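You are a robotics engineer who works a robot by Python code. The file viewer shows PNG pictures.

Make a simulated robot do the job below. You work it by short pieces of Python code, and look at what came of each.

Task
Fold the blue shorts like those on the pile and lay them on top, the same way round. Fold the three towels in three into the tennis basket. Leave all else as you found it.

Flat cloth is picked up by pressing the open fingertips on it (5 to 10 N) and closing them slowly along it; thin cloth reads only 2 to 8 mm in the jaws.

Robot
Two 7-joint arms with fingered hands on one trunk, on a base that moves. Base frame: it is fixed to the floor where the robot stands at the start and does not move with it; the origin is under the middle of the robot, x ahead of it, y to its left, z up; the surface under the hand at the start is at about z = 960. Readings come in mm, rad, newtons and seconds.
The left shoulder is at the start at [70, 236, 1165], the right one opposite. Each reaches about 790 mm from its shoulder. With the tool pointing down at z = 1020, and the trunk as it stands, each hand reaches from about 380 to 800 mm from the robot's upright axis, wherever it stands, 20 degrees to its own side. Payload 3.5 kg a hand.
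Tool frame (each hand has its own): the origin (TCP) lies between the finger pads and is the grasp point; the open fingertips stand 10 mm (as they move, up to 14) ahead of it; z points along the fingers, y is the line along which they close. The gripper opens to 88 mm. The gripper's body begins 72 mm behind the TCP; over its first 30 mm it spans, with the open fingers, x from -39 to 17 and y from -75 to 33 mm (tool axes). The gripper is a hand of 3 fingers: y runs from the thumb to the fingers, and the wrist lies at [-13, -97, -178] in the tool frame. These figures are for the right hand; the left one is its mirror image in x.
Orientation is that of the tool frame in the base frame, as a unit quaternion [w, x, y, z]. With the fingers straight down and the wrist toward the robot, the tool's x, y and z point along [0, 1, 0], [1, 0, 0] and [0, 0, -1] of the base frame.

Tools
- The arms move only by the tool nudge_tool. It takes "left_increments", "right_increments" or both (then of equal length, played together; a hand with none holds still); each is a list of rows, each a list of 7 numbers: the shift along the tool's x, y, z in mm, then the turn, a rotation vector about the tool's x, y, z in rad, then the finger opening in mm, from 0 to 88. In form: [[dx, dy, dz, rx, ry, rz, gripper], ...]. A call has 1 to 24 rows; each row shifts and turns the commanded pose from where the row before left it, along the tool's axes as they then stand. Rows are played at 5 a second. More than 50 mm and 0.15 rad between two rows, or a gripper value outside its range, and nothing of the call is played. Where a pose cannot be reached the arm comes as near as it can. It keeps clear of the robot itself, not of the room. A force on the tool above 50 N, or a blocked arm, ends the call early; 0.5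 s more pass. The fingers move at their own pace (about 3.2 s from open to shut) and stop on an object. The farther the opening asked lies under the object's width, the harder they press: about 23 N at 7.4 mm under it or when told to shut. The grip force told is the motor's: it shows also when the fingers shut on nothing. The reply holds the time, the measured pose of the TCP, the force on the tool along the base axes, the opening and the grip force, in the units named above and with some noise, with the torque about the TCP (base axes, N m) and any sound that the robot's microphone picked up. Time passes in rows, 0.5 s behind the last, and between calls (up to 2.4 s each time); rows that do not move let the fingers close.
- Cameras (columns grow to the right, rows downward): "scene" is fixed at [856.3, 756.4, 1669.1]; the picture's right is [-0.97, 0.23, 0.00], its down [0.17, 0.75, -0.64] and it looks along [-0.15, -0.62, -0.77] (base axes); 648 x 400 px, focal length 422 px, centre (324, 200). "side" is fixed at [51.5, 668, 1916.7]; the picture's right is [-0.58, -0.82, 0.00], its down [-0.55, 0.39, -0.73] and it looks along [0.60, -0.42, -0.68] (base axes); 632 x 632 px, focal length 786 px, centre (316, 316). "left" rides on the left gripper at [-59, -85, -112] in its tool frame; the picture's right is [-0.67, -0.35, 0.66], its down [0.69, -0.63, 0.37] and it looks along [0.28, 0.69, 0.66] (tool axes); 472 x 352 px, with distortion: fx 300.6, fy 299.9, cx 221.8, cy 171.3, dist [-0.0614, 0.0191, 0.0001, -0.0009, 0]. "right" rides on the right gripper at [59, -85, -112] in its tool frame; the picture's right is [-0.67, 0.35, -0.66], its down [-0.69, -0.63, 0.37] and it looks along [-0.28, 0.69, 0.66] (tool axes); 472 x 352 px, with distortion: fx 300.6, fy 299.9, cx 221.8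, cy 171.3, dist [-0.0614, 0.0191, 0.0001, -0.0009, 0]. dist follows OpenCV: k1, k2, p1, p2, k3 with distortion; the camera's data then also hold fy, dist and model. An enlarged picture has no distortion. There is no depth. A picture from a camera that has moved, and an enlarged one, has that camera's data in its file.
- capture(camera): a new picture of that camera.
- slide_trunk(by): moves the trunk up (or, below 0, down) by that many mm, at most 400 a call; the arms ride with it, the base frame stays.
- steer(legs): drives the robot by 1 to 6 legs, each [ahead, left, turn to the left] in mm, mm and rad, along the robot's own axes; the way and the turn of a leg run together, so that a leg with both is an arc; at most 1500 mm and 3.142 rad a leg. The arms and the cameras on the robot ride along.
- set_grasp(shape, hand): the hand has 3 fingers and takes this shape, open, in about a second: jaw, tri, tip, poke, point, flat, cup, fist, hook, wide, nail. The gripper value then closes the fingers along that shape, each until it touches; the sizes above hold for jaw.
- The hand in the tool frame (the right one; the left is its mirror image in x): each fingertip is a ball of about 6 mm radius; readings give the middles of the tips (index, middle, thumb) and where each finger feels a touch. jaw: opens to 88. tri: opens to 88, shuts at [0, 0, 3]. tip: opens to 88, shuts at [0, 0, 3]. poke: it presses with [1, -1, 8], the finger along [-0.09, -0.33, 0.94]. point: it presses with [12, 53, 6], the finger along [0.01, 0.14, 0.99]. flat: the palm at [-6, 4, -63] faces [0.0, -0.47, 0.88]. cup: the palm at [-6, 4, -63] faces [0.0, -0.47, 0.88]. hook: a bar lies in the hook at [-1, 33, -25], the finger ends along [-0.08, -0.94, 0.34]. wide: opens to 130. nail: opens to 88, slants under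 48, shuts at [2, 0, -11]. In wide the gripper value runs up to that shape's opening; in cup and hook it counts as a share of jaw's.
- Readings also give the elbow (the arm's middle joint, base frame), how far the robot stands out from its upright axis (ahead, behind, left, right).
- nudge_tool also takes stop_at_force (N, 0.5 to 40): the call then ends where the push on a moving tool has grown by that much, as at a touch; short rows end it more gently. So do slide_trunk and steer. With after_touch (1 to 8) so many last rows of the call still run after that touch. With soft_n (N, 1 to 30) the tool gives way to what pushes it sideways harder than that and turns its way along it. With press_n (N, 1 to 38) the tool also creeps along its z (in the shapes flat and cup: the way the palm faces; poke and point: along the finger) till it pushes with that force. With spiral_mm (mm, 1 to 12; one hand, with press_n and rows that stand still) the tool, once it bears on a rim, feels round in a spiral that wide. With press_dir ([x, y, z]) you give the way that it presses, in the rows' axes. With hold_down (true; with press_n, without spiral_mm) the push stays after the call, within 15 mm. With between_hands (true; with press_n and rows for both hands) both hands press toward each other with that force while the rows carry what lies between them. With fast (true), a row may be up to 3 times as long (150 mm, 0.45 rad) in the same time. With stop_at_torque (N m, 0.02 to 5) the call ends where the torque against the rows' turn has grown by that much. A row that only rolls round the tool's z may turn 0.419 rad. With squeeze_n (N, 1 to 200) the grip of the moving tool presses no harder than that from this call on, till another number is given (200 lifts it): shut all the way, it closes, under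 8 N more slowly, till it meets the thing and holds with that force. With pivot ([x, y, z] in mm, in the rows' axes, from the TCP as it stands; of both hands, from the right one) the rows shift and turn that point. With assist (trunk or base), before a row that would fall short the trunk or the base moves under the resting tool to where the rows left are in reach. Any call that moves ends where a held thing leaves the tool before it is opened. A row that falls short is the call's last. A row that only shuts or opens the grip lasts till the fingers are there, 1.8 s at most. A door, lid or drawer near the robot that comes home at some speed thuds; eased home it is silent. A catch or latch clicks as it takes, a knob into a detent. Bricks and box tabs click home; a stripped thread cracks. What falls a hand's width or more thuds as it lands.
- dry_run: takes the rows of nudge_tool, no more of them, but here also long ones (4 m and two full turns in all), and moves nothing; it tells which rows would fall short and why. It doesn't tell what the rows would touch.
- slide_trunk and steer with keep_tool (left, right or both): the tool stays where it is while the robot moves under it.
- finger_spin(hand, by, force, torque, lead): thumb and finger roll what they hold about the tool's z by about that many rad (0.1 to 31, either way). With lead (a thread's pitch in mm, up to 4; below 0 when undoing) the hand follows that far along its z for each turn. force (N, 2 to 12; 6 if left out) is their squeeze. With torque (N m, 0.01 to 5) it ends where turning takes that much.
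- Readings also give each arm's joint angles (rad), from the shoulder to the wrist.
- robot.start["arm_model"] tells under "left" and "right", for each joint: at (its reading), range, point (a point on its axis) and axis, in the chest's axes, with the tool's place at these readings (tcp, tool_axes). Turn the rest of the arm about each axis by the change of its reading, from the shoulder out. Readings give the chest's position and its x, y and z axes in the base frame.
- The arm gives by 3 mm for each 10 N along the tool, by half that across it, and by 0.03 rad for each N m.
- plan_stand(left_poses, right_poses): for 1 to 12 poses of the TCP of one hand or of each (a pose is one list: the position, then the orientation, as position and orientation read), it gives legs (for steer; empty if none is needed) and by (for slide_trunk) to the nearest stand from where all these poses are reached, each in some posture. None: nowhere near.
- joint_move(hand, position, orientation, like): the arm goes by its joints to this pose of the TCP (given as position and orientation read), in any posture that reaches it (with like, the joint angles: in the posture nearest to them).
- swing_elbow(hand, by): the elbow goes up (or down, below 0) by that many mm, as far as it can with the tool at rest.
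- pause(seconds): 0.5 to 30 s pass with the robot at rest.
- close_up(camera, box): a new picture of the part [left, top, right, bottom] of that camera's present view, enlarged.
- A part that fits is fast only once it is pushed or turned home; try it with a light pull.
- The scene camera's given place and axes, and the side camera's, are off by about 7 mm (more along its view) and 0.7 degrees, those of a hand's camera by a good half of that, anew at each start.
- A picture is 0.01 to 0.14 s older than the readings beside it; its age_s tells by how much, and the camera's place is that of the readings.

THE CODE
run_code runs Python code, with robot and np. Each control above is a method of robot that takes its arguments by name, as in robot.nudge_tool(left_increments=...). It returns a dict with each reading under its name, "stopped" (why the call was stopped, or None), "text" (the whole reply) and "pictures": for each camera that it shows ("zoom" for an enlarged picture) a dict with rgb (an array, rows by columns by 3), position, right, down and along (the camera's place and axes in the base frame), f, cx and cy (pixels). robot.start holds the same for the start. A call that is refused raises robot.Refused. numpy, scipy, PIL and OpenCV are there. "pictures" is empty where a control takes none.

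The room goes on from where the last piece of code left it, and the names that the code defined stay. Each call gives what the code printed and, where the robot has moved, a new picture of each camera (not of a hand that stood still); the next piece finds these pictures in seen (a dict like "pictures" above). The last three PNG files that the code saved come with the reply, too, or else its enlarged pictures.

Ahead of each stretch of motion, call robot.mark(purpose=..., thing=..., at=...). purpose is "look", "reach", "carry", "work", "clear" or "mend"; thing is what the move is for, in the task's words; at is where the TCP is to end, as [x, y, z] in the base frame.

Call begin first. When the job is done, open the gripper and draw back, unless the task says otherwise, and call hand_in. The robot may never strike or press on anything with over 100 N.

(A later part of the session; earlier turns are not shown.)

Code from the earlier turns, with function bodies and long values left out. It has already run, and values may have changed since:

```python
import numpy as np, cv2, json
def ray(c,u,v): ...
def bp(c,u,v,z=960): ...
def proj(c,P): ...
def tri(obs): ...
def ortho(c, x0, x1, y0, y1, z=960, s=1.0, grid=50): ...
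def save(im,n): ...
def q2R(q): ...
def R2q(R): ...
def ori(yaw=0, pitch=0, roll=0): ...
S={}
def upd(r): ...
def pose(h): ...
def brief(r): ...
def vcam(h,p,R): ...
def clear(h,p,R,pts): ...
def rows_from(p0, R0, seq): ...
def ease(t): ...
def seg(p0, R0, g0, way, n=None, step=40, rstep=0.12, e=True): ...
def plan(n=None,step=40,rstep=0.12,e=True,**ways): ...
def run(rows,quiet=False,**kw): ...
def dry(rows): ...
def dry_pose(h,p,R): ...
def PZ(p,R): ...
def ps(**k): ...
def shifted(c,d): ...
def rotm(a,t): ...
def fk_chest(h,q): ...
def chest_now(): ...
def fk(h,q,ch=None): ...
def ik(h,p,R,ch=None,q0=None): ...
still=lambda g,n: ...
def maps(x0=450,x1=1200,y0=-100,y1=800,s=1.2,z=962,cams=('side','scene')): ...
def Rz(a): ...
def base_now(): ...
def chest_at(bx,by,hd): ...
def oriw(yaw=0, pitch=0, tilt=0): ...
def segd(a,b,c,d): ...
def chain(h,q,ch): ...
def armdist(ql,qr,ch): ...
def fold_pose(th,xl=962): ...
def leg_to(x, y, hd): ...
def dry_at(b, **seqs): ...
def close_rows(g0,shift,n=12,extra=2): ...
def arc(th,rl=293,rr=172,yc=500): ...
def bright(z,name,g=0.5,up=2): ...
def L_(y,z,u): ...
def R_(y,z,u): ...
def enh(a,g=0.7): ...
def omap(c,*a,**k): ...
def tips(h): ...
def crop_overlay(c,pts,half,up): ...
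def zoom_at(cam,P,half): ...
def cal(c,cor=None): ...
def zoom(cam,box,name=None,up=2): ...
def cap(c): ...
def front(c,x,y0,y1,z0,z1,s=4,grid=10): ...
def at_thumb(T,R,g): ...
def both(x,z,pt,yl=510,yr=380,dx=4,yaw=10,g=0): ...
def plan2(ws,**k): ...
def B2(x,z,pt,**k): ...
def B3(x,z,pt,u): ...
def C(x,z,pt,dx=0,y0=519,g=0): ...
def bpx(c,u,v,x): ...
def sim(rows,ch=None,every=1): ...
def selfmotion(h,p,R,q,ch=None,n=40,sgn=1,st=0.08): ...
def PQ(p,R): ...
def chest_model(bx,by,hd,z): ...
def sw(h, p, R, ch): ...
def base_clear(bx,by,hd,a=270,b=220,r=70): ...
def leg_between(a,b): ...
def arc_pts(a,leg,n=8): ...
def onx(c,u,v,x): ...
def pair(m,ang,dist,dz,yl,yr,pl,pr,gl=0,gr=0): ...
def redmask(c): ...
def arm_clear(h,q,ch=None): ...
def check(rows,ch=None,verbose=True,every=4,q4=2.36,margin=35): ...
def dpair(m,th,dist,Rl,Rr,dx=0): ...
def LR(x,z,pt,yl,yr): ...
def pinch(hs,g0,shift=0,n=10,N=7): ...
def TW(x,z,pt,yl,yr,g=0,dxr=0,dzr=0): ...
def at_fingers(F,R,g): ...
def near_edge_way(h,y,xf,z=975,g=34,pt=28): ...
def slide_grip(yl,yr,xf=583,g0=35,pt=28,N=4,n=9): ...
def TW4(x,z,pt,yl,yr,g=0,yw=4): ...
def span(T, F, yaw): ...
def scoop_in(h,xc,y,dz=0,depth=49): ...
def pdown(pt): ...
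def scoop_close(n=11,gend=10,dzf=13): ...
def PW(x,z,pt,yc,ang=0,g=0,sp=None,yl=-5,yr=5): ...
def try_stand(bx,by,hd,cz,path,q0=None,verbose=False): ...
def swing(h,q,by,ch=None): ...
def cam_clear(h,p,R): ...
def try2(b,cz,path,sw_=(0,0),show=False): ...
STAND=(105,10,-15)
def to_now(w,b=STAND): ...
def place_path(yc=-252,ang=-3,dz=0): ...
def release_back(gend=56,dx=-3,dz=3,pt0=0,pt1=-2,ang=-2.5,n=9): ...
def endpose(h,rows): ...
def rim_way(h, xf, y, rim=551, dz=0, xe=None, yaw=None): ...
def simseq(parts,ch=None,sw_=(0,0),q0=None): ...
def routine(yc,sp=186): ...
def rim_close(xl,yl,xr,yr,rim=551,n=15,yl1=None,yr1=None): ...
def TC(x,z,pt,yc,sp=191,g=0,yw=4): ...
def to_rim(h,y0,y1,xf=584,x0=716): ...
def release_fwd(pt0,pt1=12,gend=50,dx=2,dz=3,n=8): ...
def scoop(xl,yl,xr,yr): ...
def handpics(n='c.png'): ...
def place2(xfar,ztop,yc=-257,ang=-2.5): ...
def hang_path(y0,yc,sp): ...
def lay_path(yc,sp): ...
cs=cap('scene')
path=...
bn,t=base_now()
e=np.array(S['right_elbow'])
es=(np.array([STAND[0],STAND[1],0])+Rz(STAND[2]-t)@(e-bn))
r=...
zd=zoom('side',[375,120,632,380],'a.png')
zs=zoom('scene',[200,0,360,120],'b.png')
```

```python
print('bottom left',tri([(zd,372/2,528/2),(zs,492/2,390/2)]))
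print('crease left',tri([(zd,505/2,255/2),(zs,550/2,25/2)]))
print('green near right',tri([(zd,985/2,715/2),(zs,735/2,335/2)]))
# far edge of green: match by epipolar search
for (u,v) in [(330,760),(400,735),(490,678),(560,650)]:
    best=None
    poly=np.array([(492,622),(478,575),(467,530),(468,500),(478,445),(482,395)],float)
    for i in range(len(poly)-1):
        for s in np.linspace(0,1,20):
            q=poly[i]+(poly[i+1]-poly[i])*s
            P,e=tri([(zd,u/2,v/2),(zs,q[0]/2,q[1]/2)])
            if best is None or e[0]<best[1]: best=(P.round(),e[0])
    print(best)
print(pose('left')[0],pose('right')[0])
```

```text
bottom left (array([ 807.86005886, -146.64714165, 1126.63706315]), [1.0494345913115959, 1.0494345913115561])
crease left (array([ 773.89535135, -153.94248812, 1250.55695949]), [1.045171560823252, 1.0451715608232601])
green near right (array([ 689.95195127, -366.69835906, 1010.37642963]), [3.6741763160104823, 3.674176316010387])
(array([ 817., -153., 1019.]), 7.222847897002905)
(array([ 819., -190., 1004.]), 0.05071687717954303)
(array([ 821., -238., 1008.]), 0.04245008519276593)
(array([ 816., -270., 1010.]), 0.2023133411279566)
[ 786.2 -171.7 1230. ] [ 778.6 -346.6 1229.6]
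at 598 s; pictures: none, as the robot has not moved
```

```python
yc=-251
path=[PW(793,1160,33,yc,-5),PW(797,1112,32,yc,-5),PW(786,1084,24,yc,-5),PW(762,1053,12,yc,-5),PW(739,1034,3,yc,-5)]
rows=plan2(path,step=14)
ok=check(rows,margin=8)
for h,i in (('left',0),('right',1)):
    print(h,[ (round(cam_clear(h,w[i][0],w[i][1])[0])) for w in path])
if ok:
    robot.mark(purpose='carry',thing='yellow towel',at=[739,yc,1034])
    r=run(rows)
    zd=zoom('side',[375,160,632,380],'a.png')
    zs=zoom('scene',[200,0,360,120],'b.png')
    handpics()
```

```text
left clear 38 b_left q4 1.03 err 0.0 elbow end [ 456.   84. 1168.] min z 1164 q [ 1.26  0.02 -0.46  0.79  0.6  -1.52  1.21]
right clear 38 wall q4 1.09 err 0.0 elbow end [ 343. -331. 1143.] min z 1133 q [ 1.09  0.29 -0.13  0.9   0.85 -1.42  0.38]
rows 20 ok True
left [122, 79, 69, 60, 55]
right [122, 78, 68, 59, 55]
t 602.0 stopped: None
  left [747.9, -162.7, 1033.8] y [ 0.98 -0.17  0.05] z [ 0.05 -0.01 -1.  ] F [0.2, -0.8, 0.5] w 5.3 gf 23.0 elbow [456.0, 87.0, 1169.0]
  right [732.0, -336.5, 1035.4] y [1.   0.01 0.05] z [ 0.05  0.   -1.  ] F [1.4, 1.9, 1.4] w 6.0 gf 22.9 elbow [343.0, -327.0, 1145.0]
  base [106.7, 5.8, -0.264] chest [93.4, 13.3, 1255.9] trunk [-331.0, 123.0]
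   left joints allow a turn about the tool's z of : [1.047, -0.349]
   right joints allow a turn about the tool's z of : [1.047, -0.524]
   stops so far : 3
at 602 s; pictures: scene, right, left, side, a.png, b.png, c.png
```

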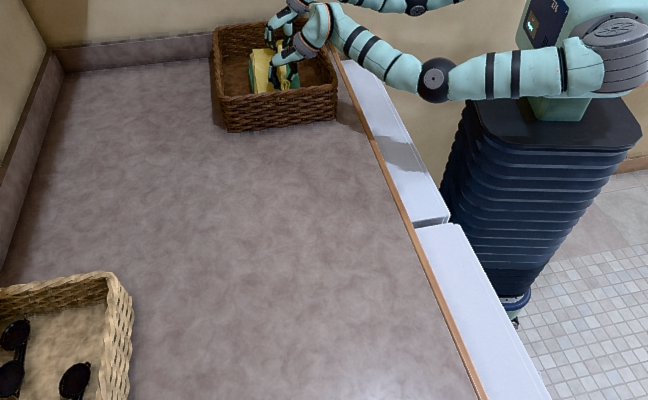

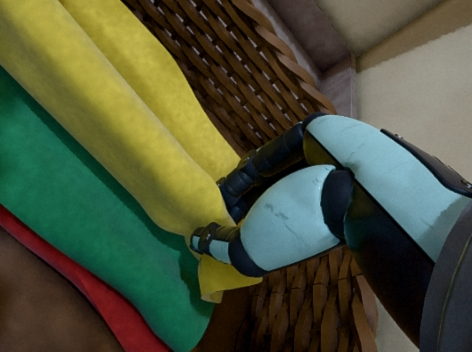

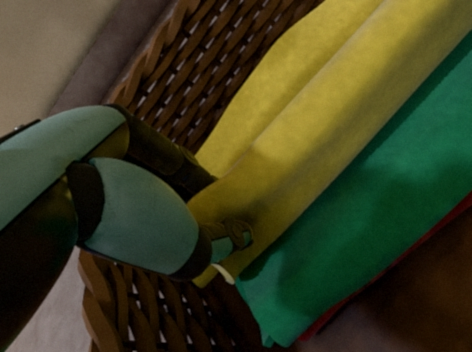

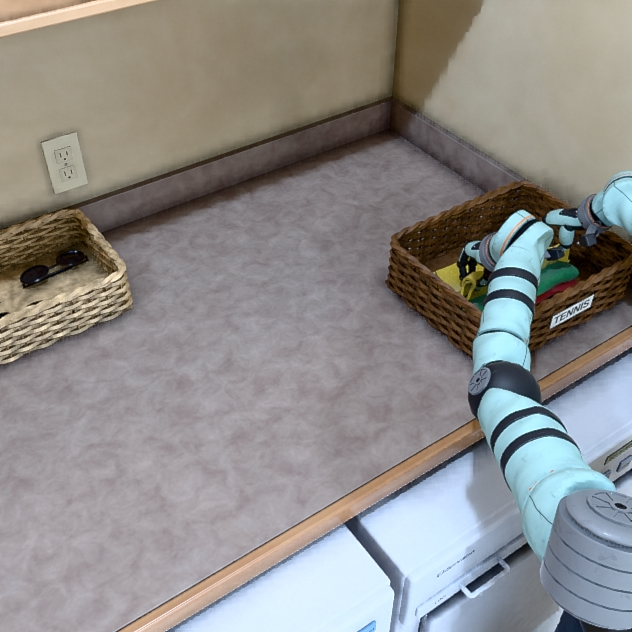

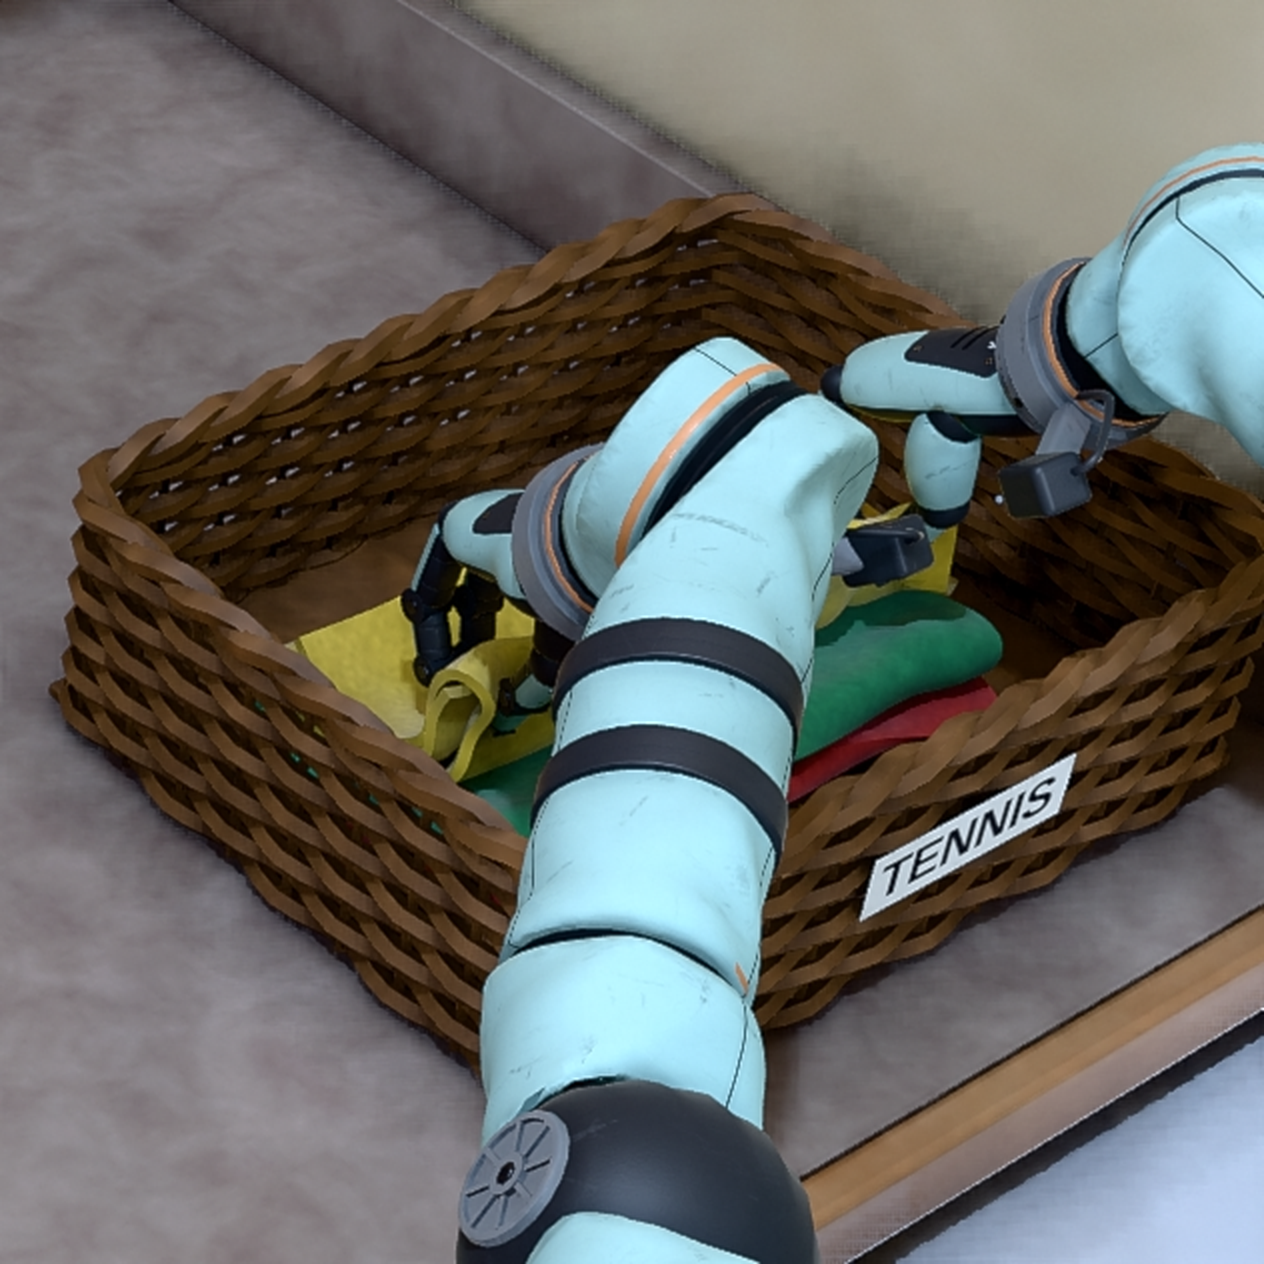

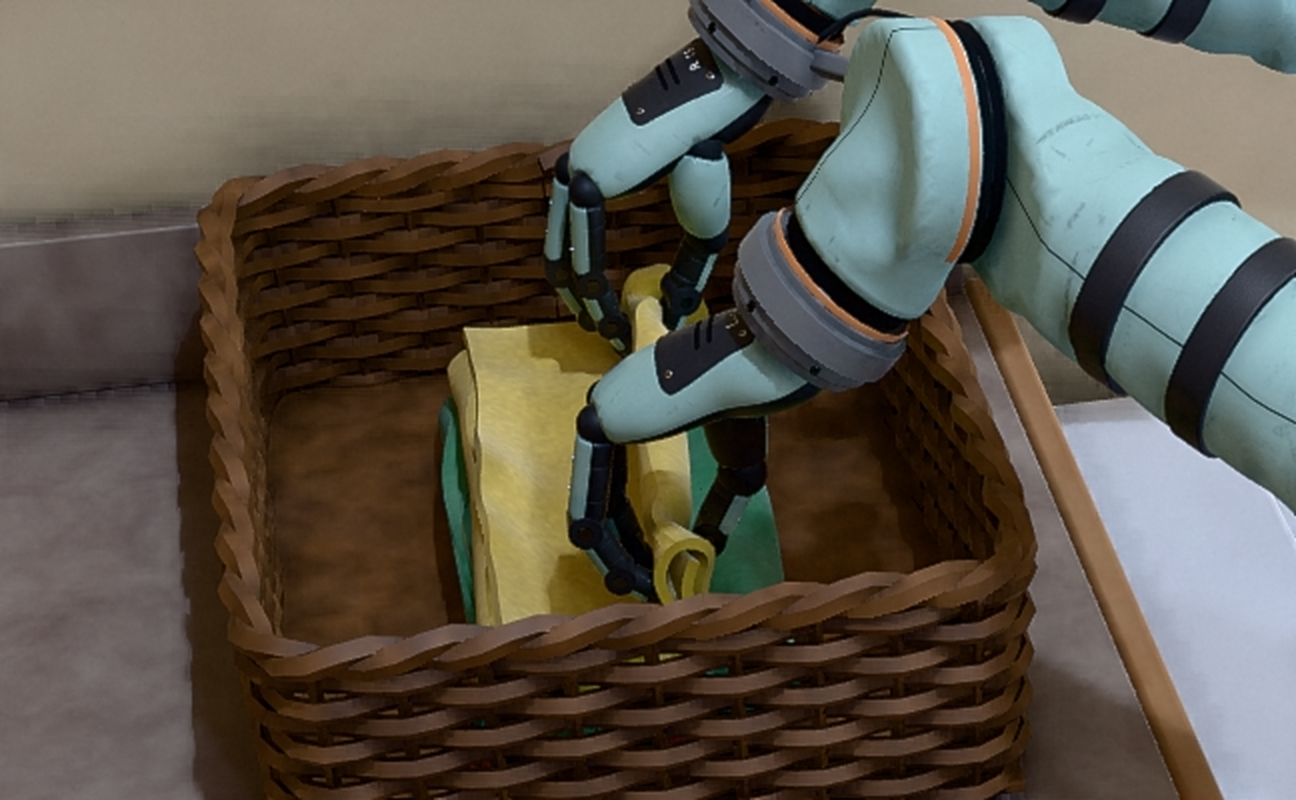

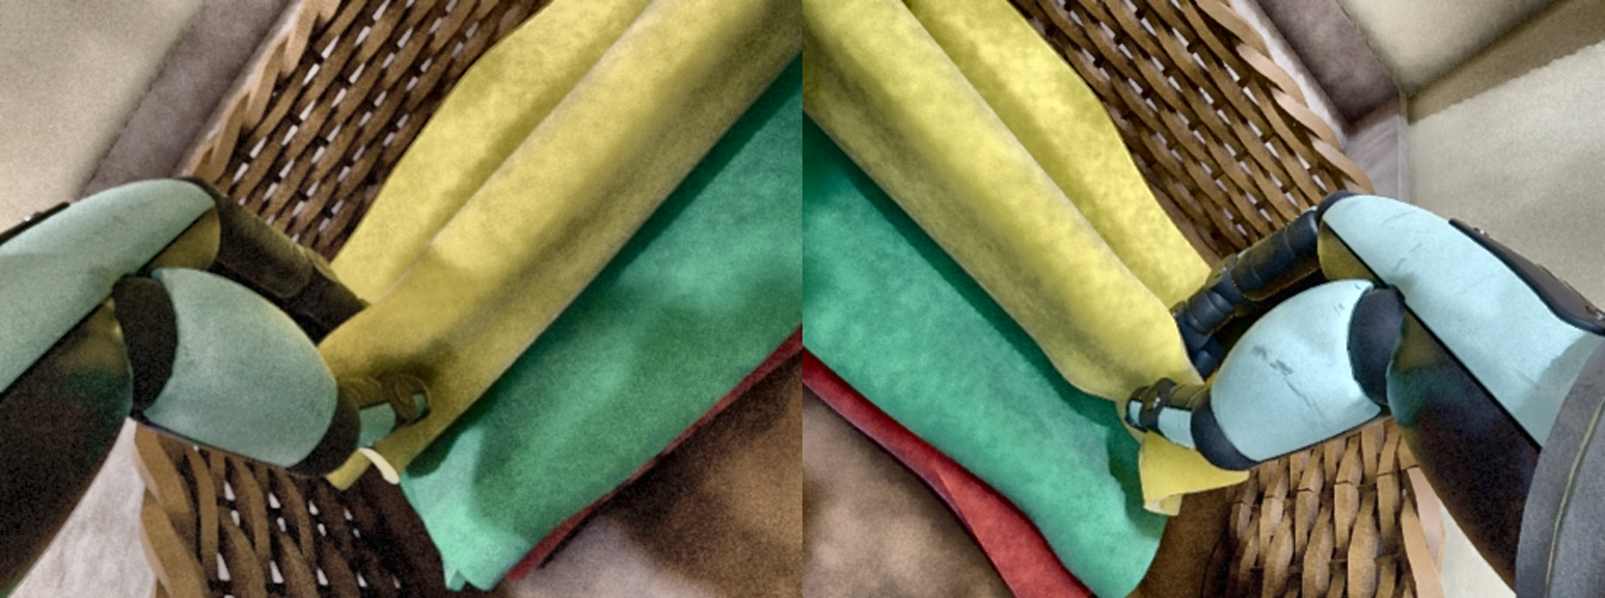

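```python
rows=release_back(gend=60,dx=-6,dz=3,pt0=3,pt1=-3,ang=-5)
ok=check(rows,margin=8)
if ok:
    robot.mark(purpose='clear',thing='yellow towel',at=[708,yc,1037])
    r=run(rows)
    zd=zoom('side',[375,160,632,380],'a.png')
    zs=zoom('scene',[200,0,360,120],'b.png')
    handpics()
```

```text
left clear 39 b_left q4 0.90 err 0.0 elbow end [ 452.   86. 1157.] min z 1157 q [ 1.22  0.   -0.39  0.9   0.69 -1.75  1.26]
right clear 41 b_near q4 1.03 err 0.0 elbow end [ 337. -333. 1133.] min z 1133 q [ 1.06  0.3  -0.1   1.03  0.93 -1.67  0.49]
rows 9 ok True
t 605.1 stopped: None
  left [713.8, -156.7, 1040.0] y [ 0.98 -0.17 -0.05] z [-0.05  0.02 -1.  ] F [0.1, 0.1, -1.2] w 58.2 gf 0.1 elbow [451.0, 88.0, 1155.0]
  right [698.8, -336.5, 1040.9] y [ 1.   -0.   -0.05] z [-0.05 -0.01 -1.  ] F [1.5, -1.7, 0.8] w 58.2 gf 0.2 elbow [335.0, -332.0, 1132.0]
  base [106.7, 5.8, -0.264] chest [93.2, 13.3, 1255.9] trunk [-331.0, 123.0]
   left joints allow a turn about the tool's z of : [1.222, -0.524]
   right joints allow a turn about the tool's z of : [1.222, -0.698]
   stops so far : 3
at 605 s; pictures: scene, right, left, side, a.png, b.png, c.png
```

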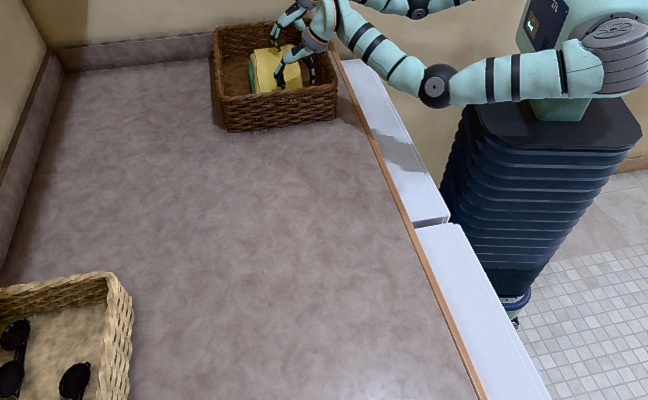

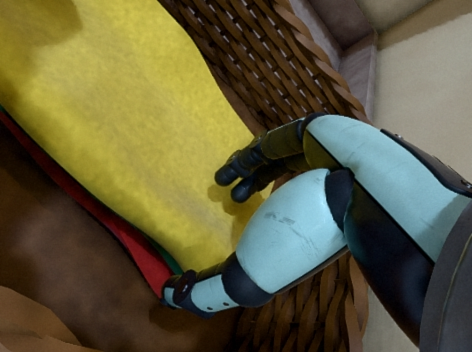

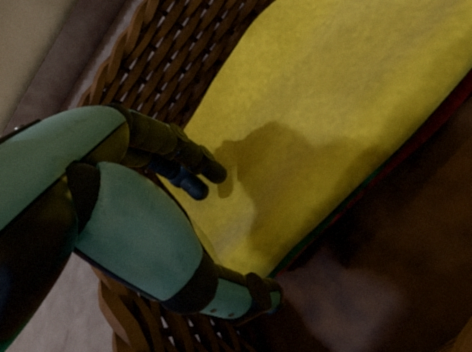

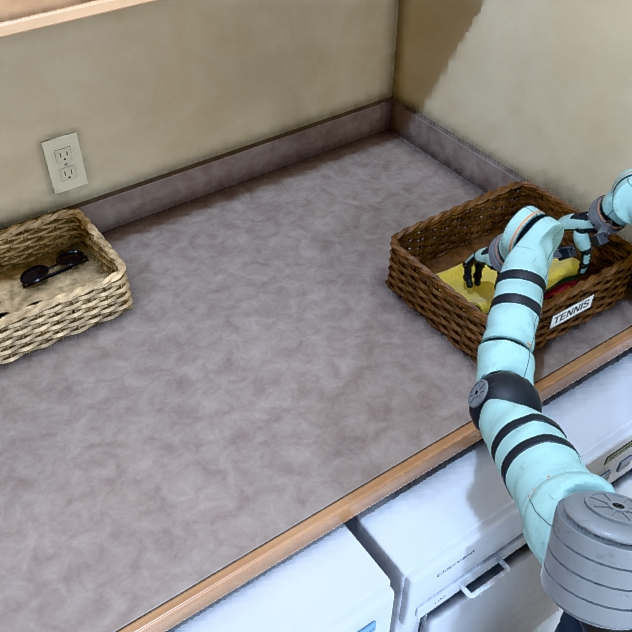

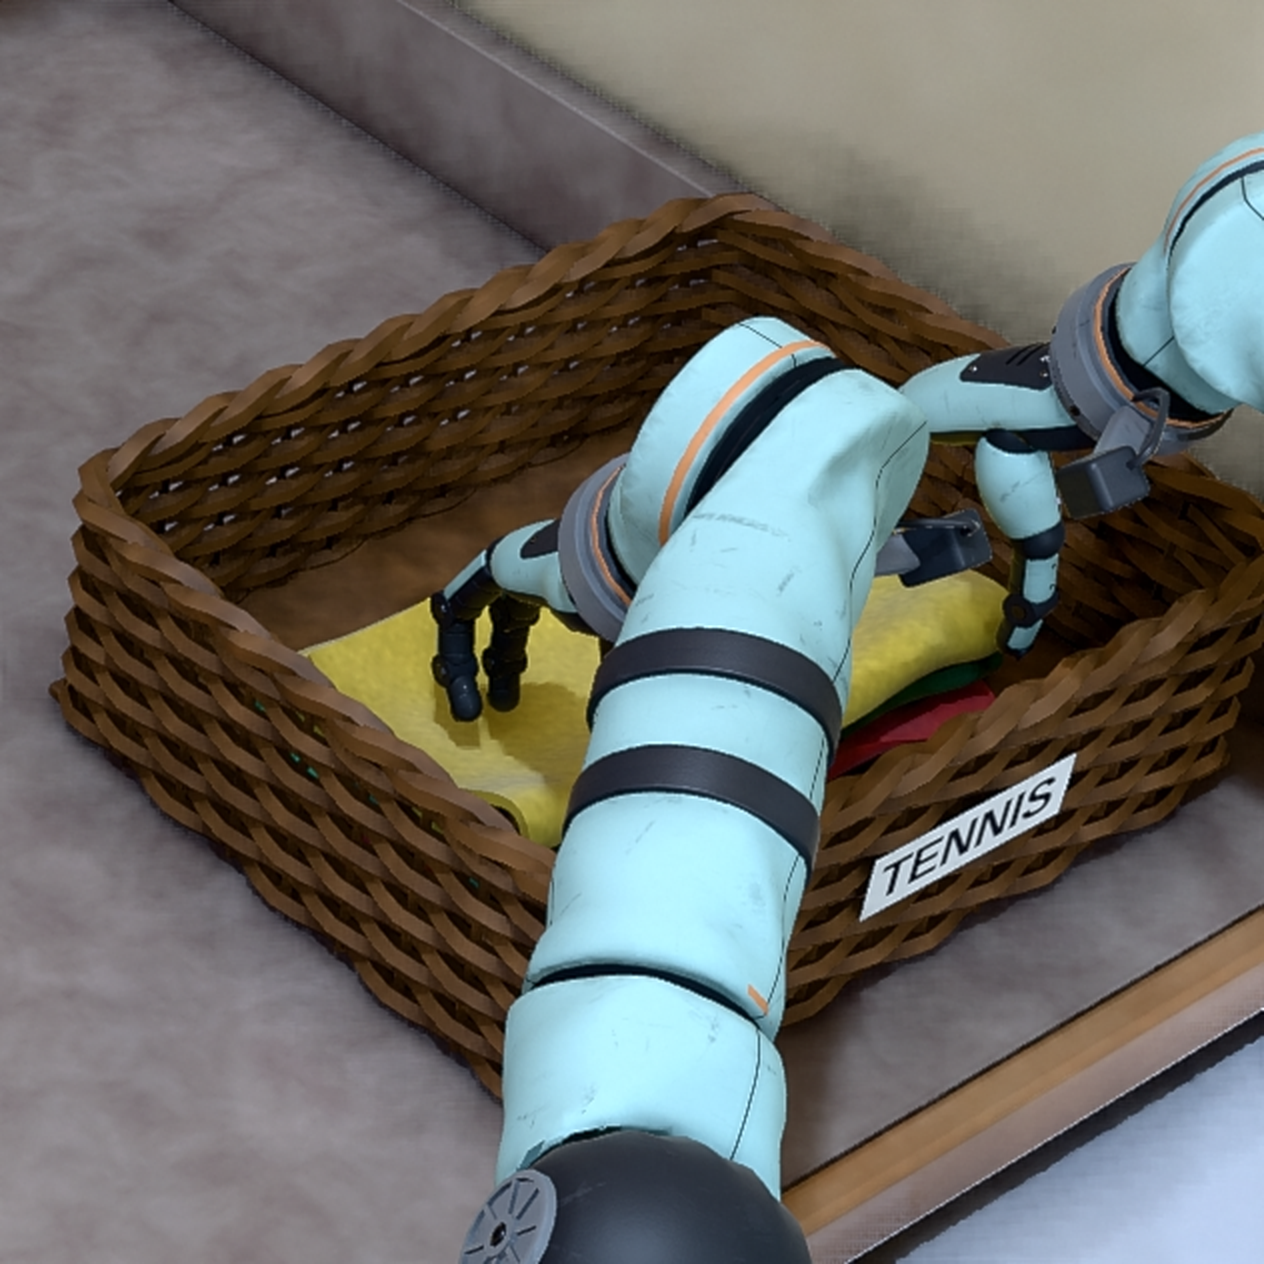

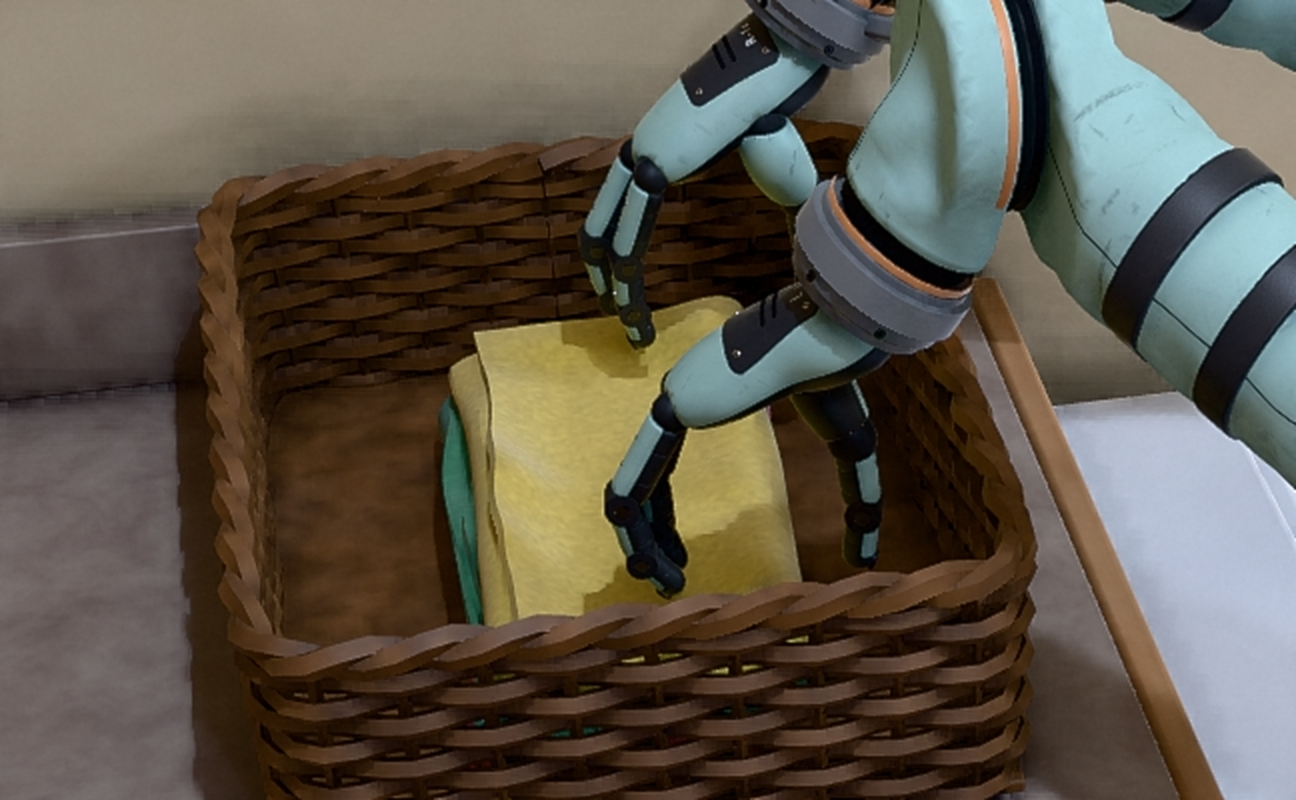

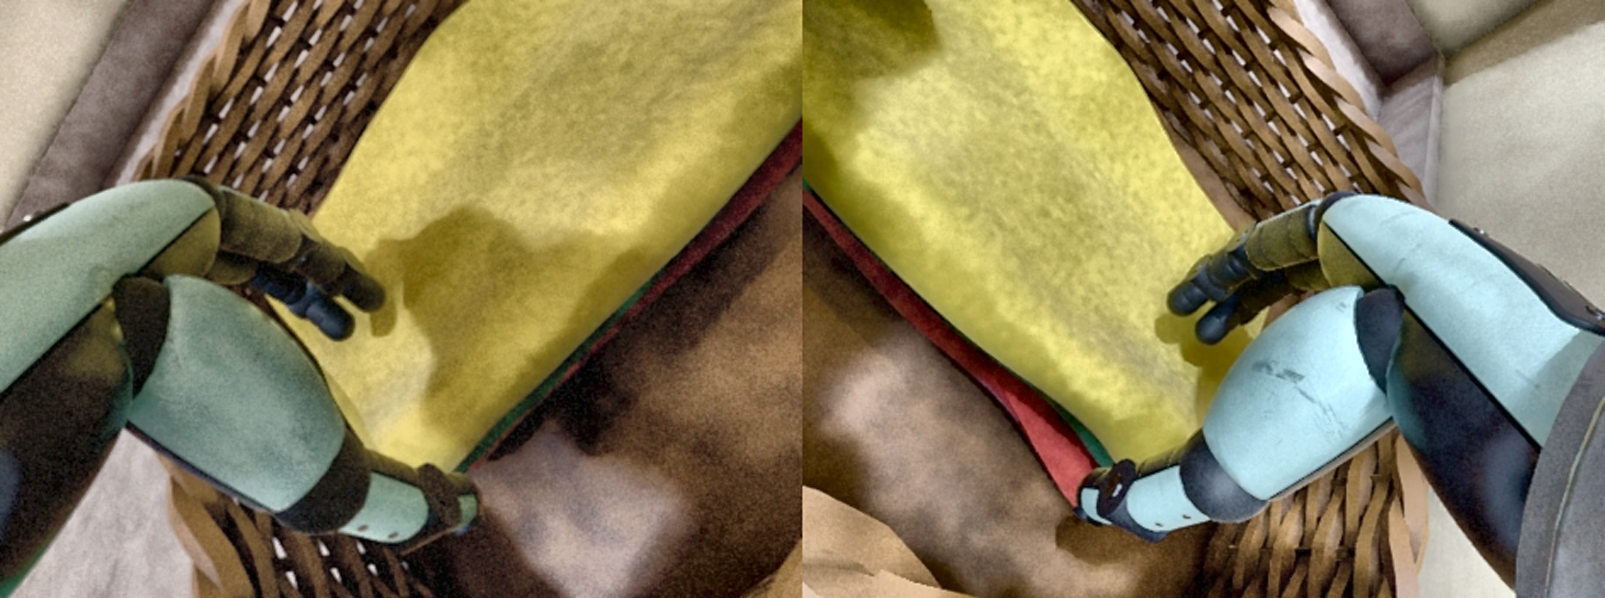

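```python
path=[PW(707,1068,-3,-247,-5,g=60),PW(736,1112,12,-247,-5,g=66),PW(768,1160,26,-245,-5,g=72)]
rows=plan2(path,step=20)
ok=check(rows,margin=15)
if ok:
    robot.mark(purpose='clear',thing='yellow towel',at=[768,-245,1160])
    r=run(rows)
    zd=zoom('side',[375,160,632,380],'a.png')
    zs=zoom('scene',[200,0,360,120],'b.png')
    handpics()
```

```text
left clear 54 b_left q4 1.10 err 0.0 elbow end [ 473.  113. 1176.] min z 1160 q [ 1.27  0.14 -0.52  1.1   0.41 -1.52  1.3 ]
right clear 48 wall q4 1.18 err 0.0 elbow end [ 339. -341. 1144.] min z 1136 q [ 1.09  0.33 -0.08  1.17  0.77 -1.24  0.38]
rows 9 ok True
t 607.3 stopped: None
  left [775.3, -157.2, 1160.1] y [ 0.88 -0.16  0.44] z [ 0.43 -0.08 -0.9 ] F [0.8, 0.7, -0.7] w 70.4 gf 0.1 elbow [473.0, 116.0, 1175.0]
  right [760.6, -331.7, 1160.8] y [ 0.9  -0.    0.43] z [ 0.43 -0.   -0.9 ] F [-1.3, -1.2, 1.6] w 70.8 gf 0.1 elbow [340.0, -339.0, 1147.0]
  base [106.7, 5.8, -0.264] chest [93.3, 13.5, 1255.9] trunk [-331.0, 123.0]
   left joints allow a turn about the tool's z of : [1.571, -0.698]
   right joints allow a turn about the tool's z of : [1.571, -0.873]
   stops so far : 3
at 607 s; pictures: scene, right, left, side, a.png, b.png, c.png
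```

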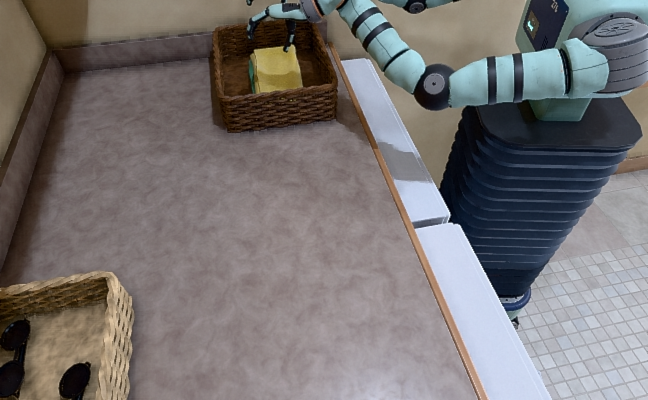

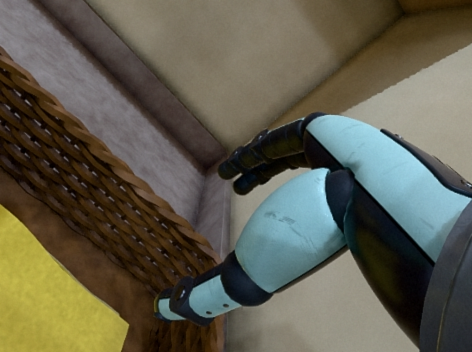

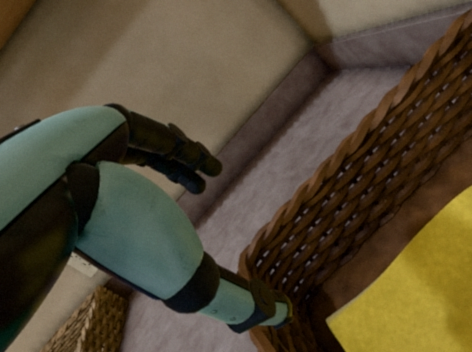

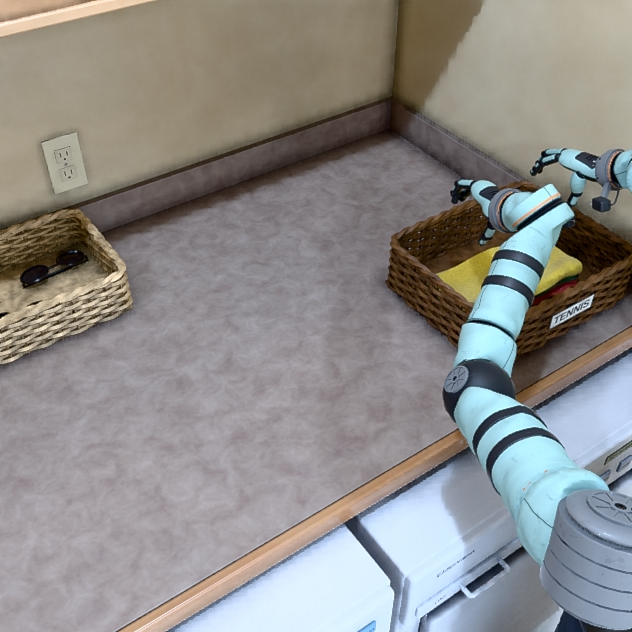

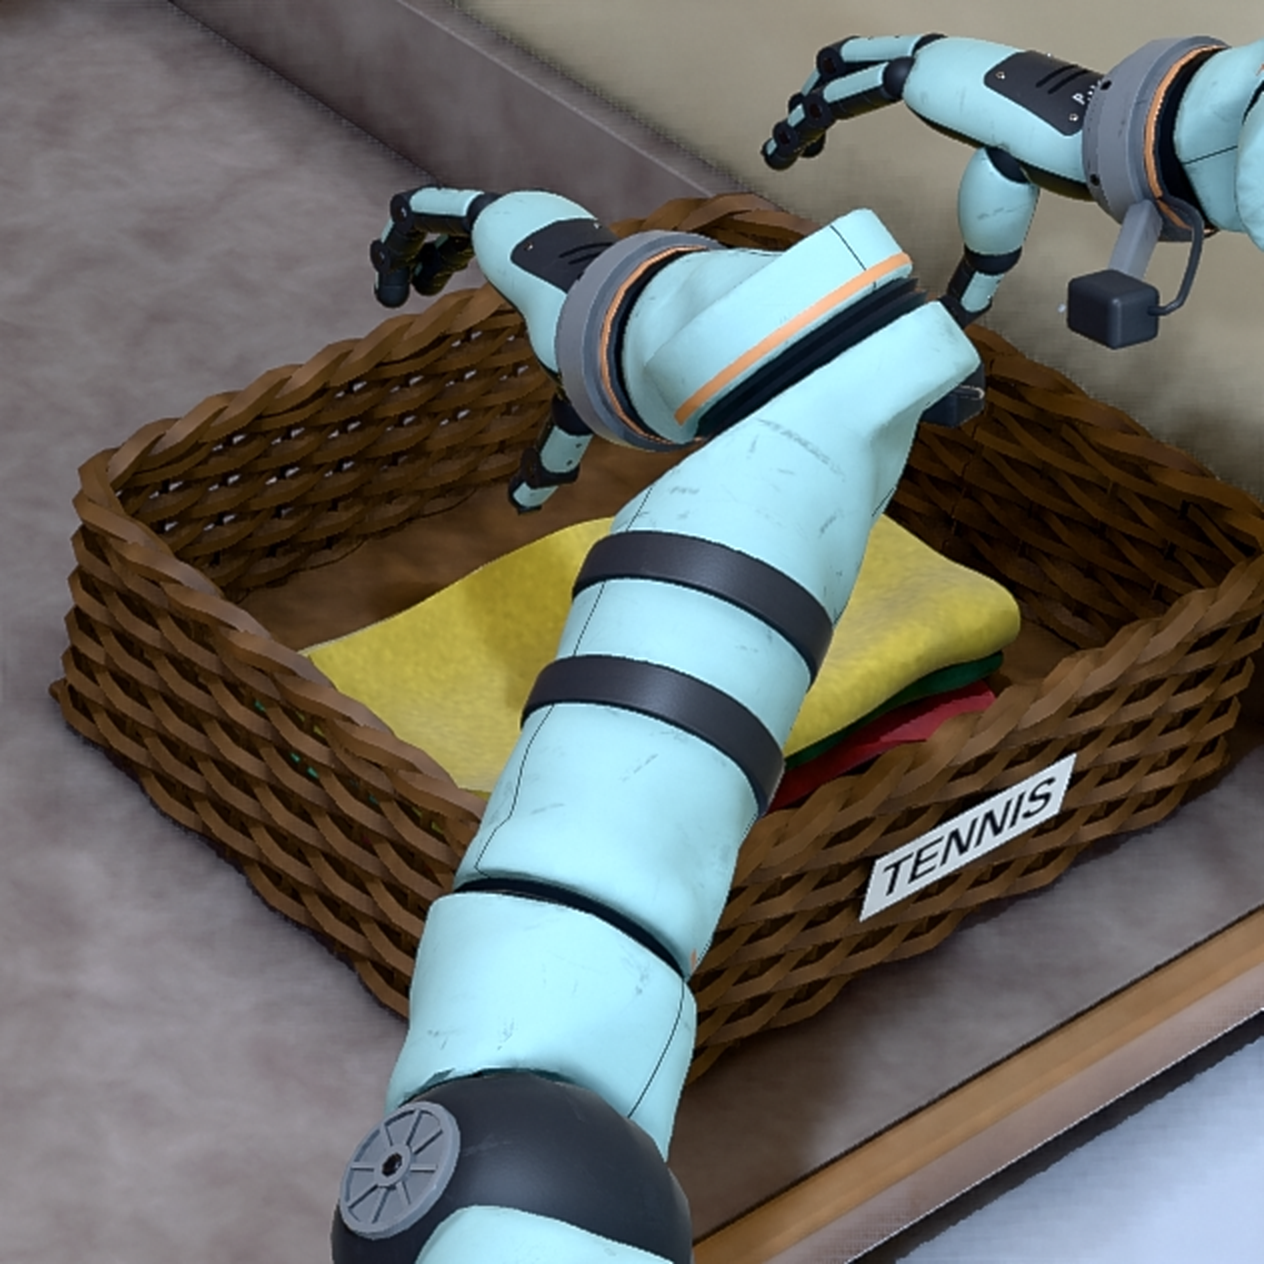

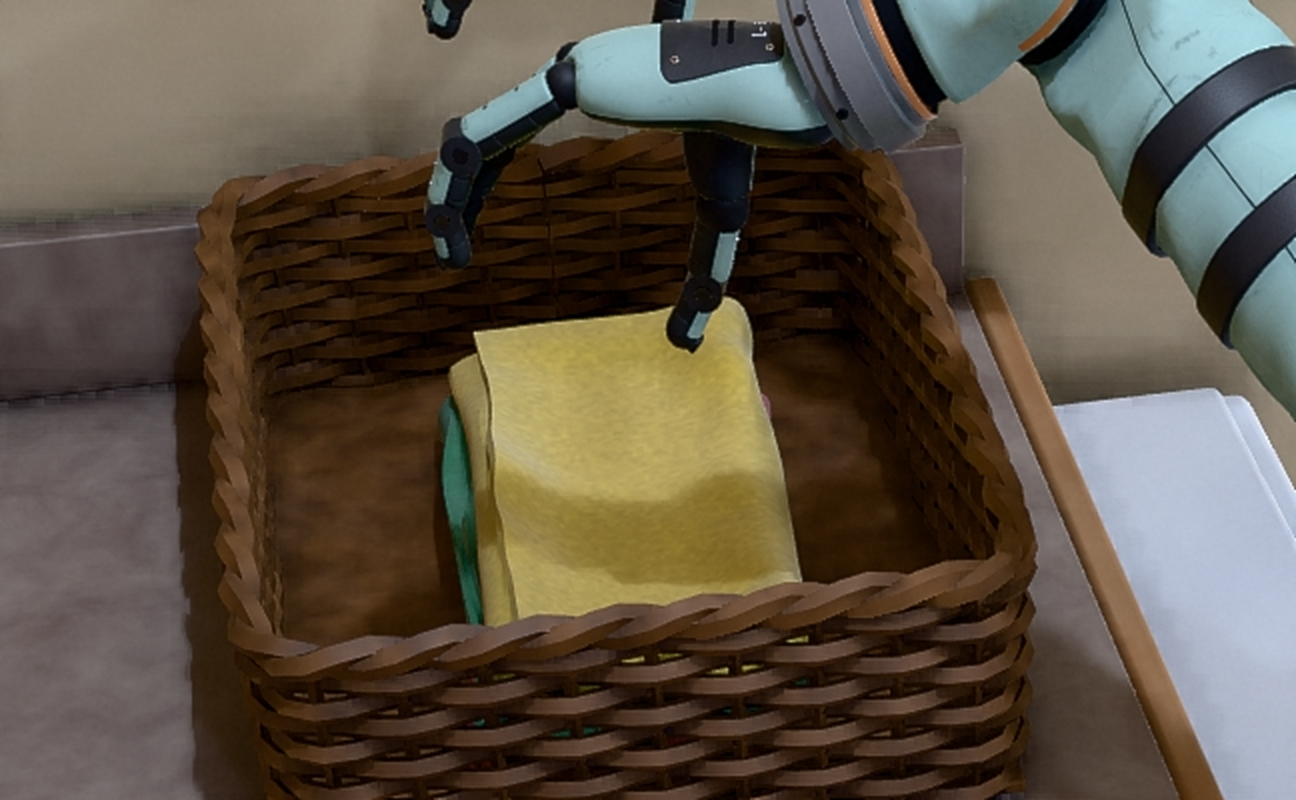

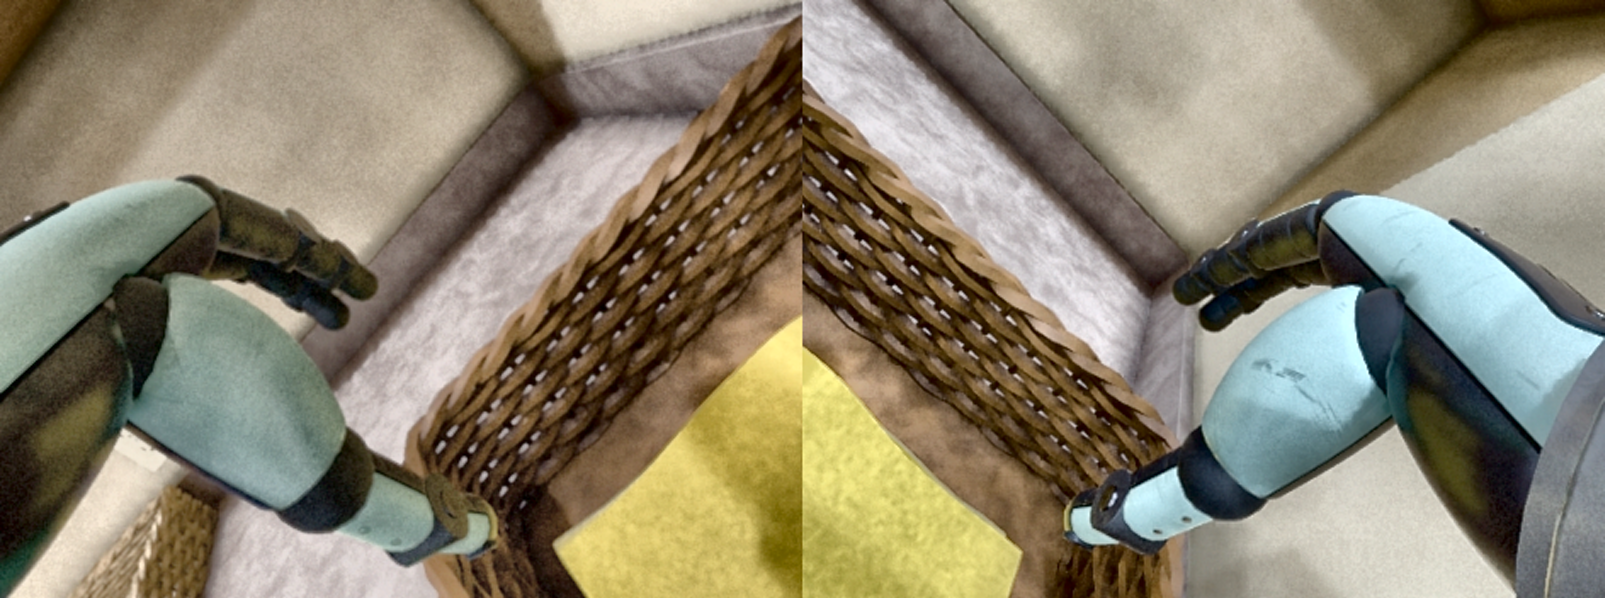

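```python
robot.mark(purpose='clear',thing='tennis basket',at=[790,50,1160])
r=robot.steer(legs=[leg_to(95,115,0)]); brief(r)
zd=zoom('side',[375,160,632,380],'a.png')
zs=zoom('scene',[200,0,360,140],'b.png')
a=robot.start['pictures']
c1=cap('scene'); c2=cap('side')
top=np.hstack([a['scene']['rgb'],c1['rgb']]); bot=np.hstack([a['side']['rgb'],c2['rgb']])
bot=np.pad(bot,((0,0),(0,top.shape[1]-bot.shape[1]),(0,0)))
save(np.vstack([top,bot]),'c.png')
```

```text
t 609.2 stopped: None
  left [783.4, 132.5, 1160.2] y [0.89 0.08 0.44] z [ 0.44  0.03 -0.9 ] F [-0.2, 0.8, -0.1] w 70.4 gf 0.1 elbow [421.0, 317.0, 1175.0]
  right [814.3, -39.8, 1161.1] y [0.87 0.23 0.43] z [ 0.42  0.11 -0.9 ] F [0.7, 0.8, 1.7] w 70.8 gf 0.1 elbow [410.0, -157.0, 1146.0]
  base [96.2, 123.5, -0.004] chest [80.2, 121.1, 1255.9] trunk [-331.0, 124.0]
   stops so far : 3
at 609 s; pictures: scene, right, left, side, a.png, b.png, c.png
```

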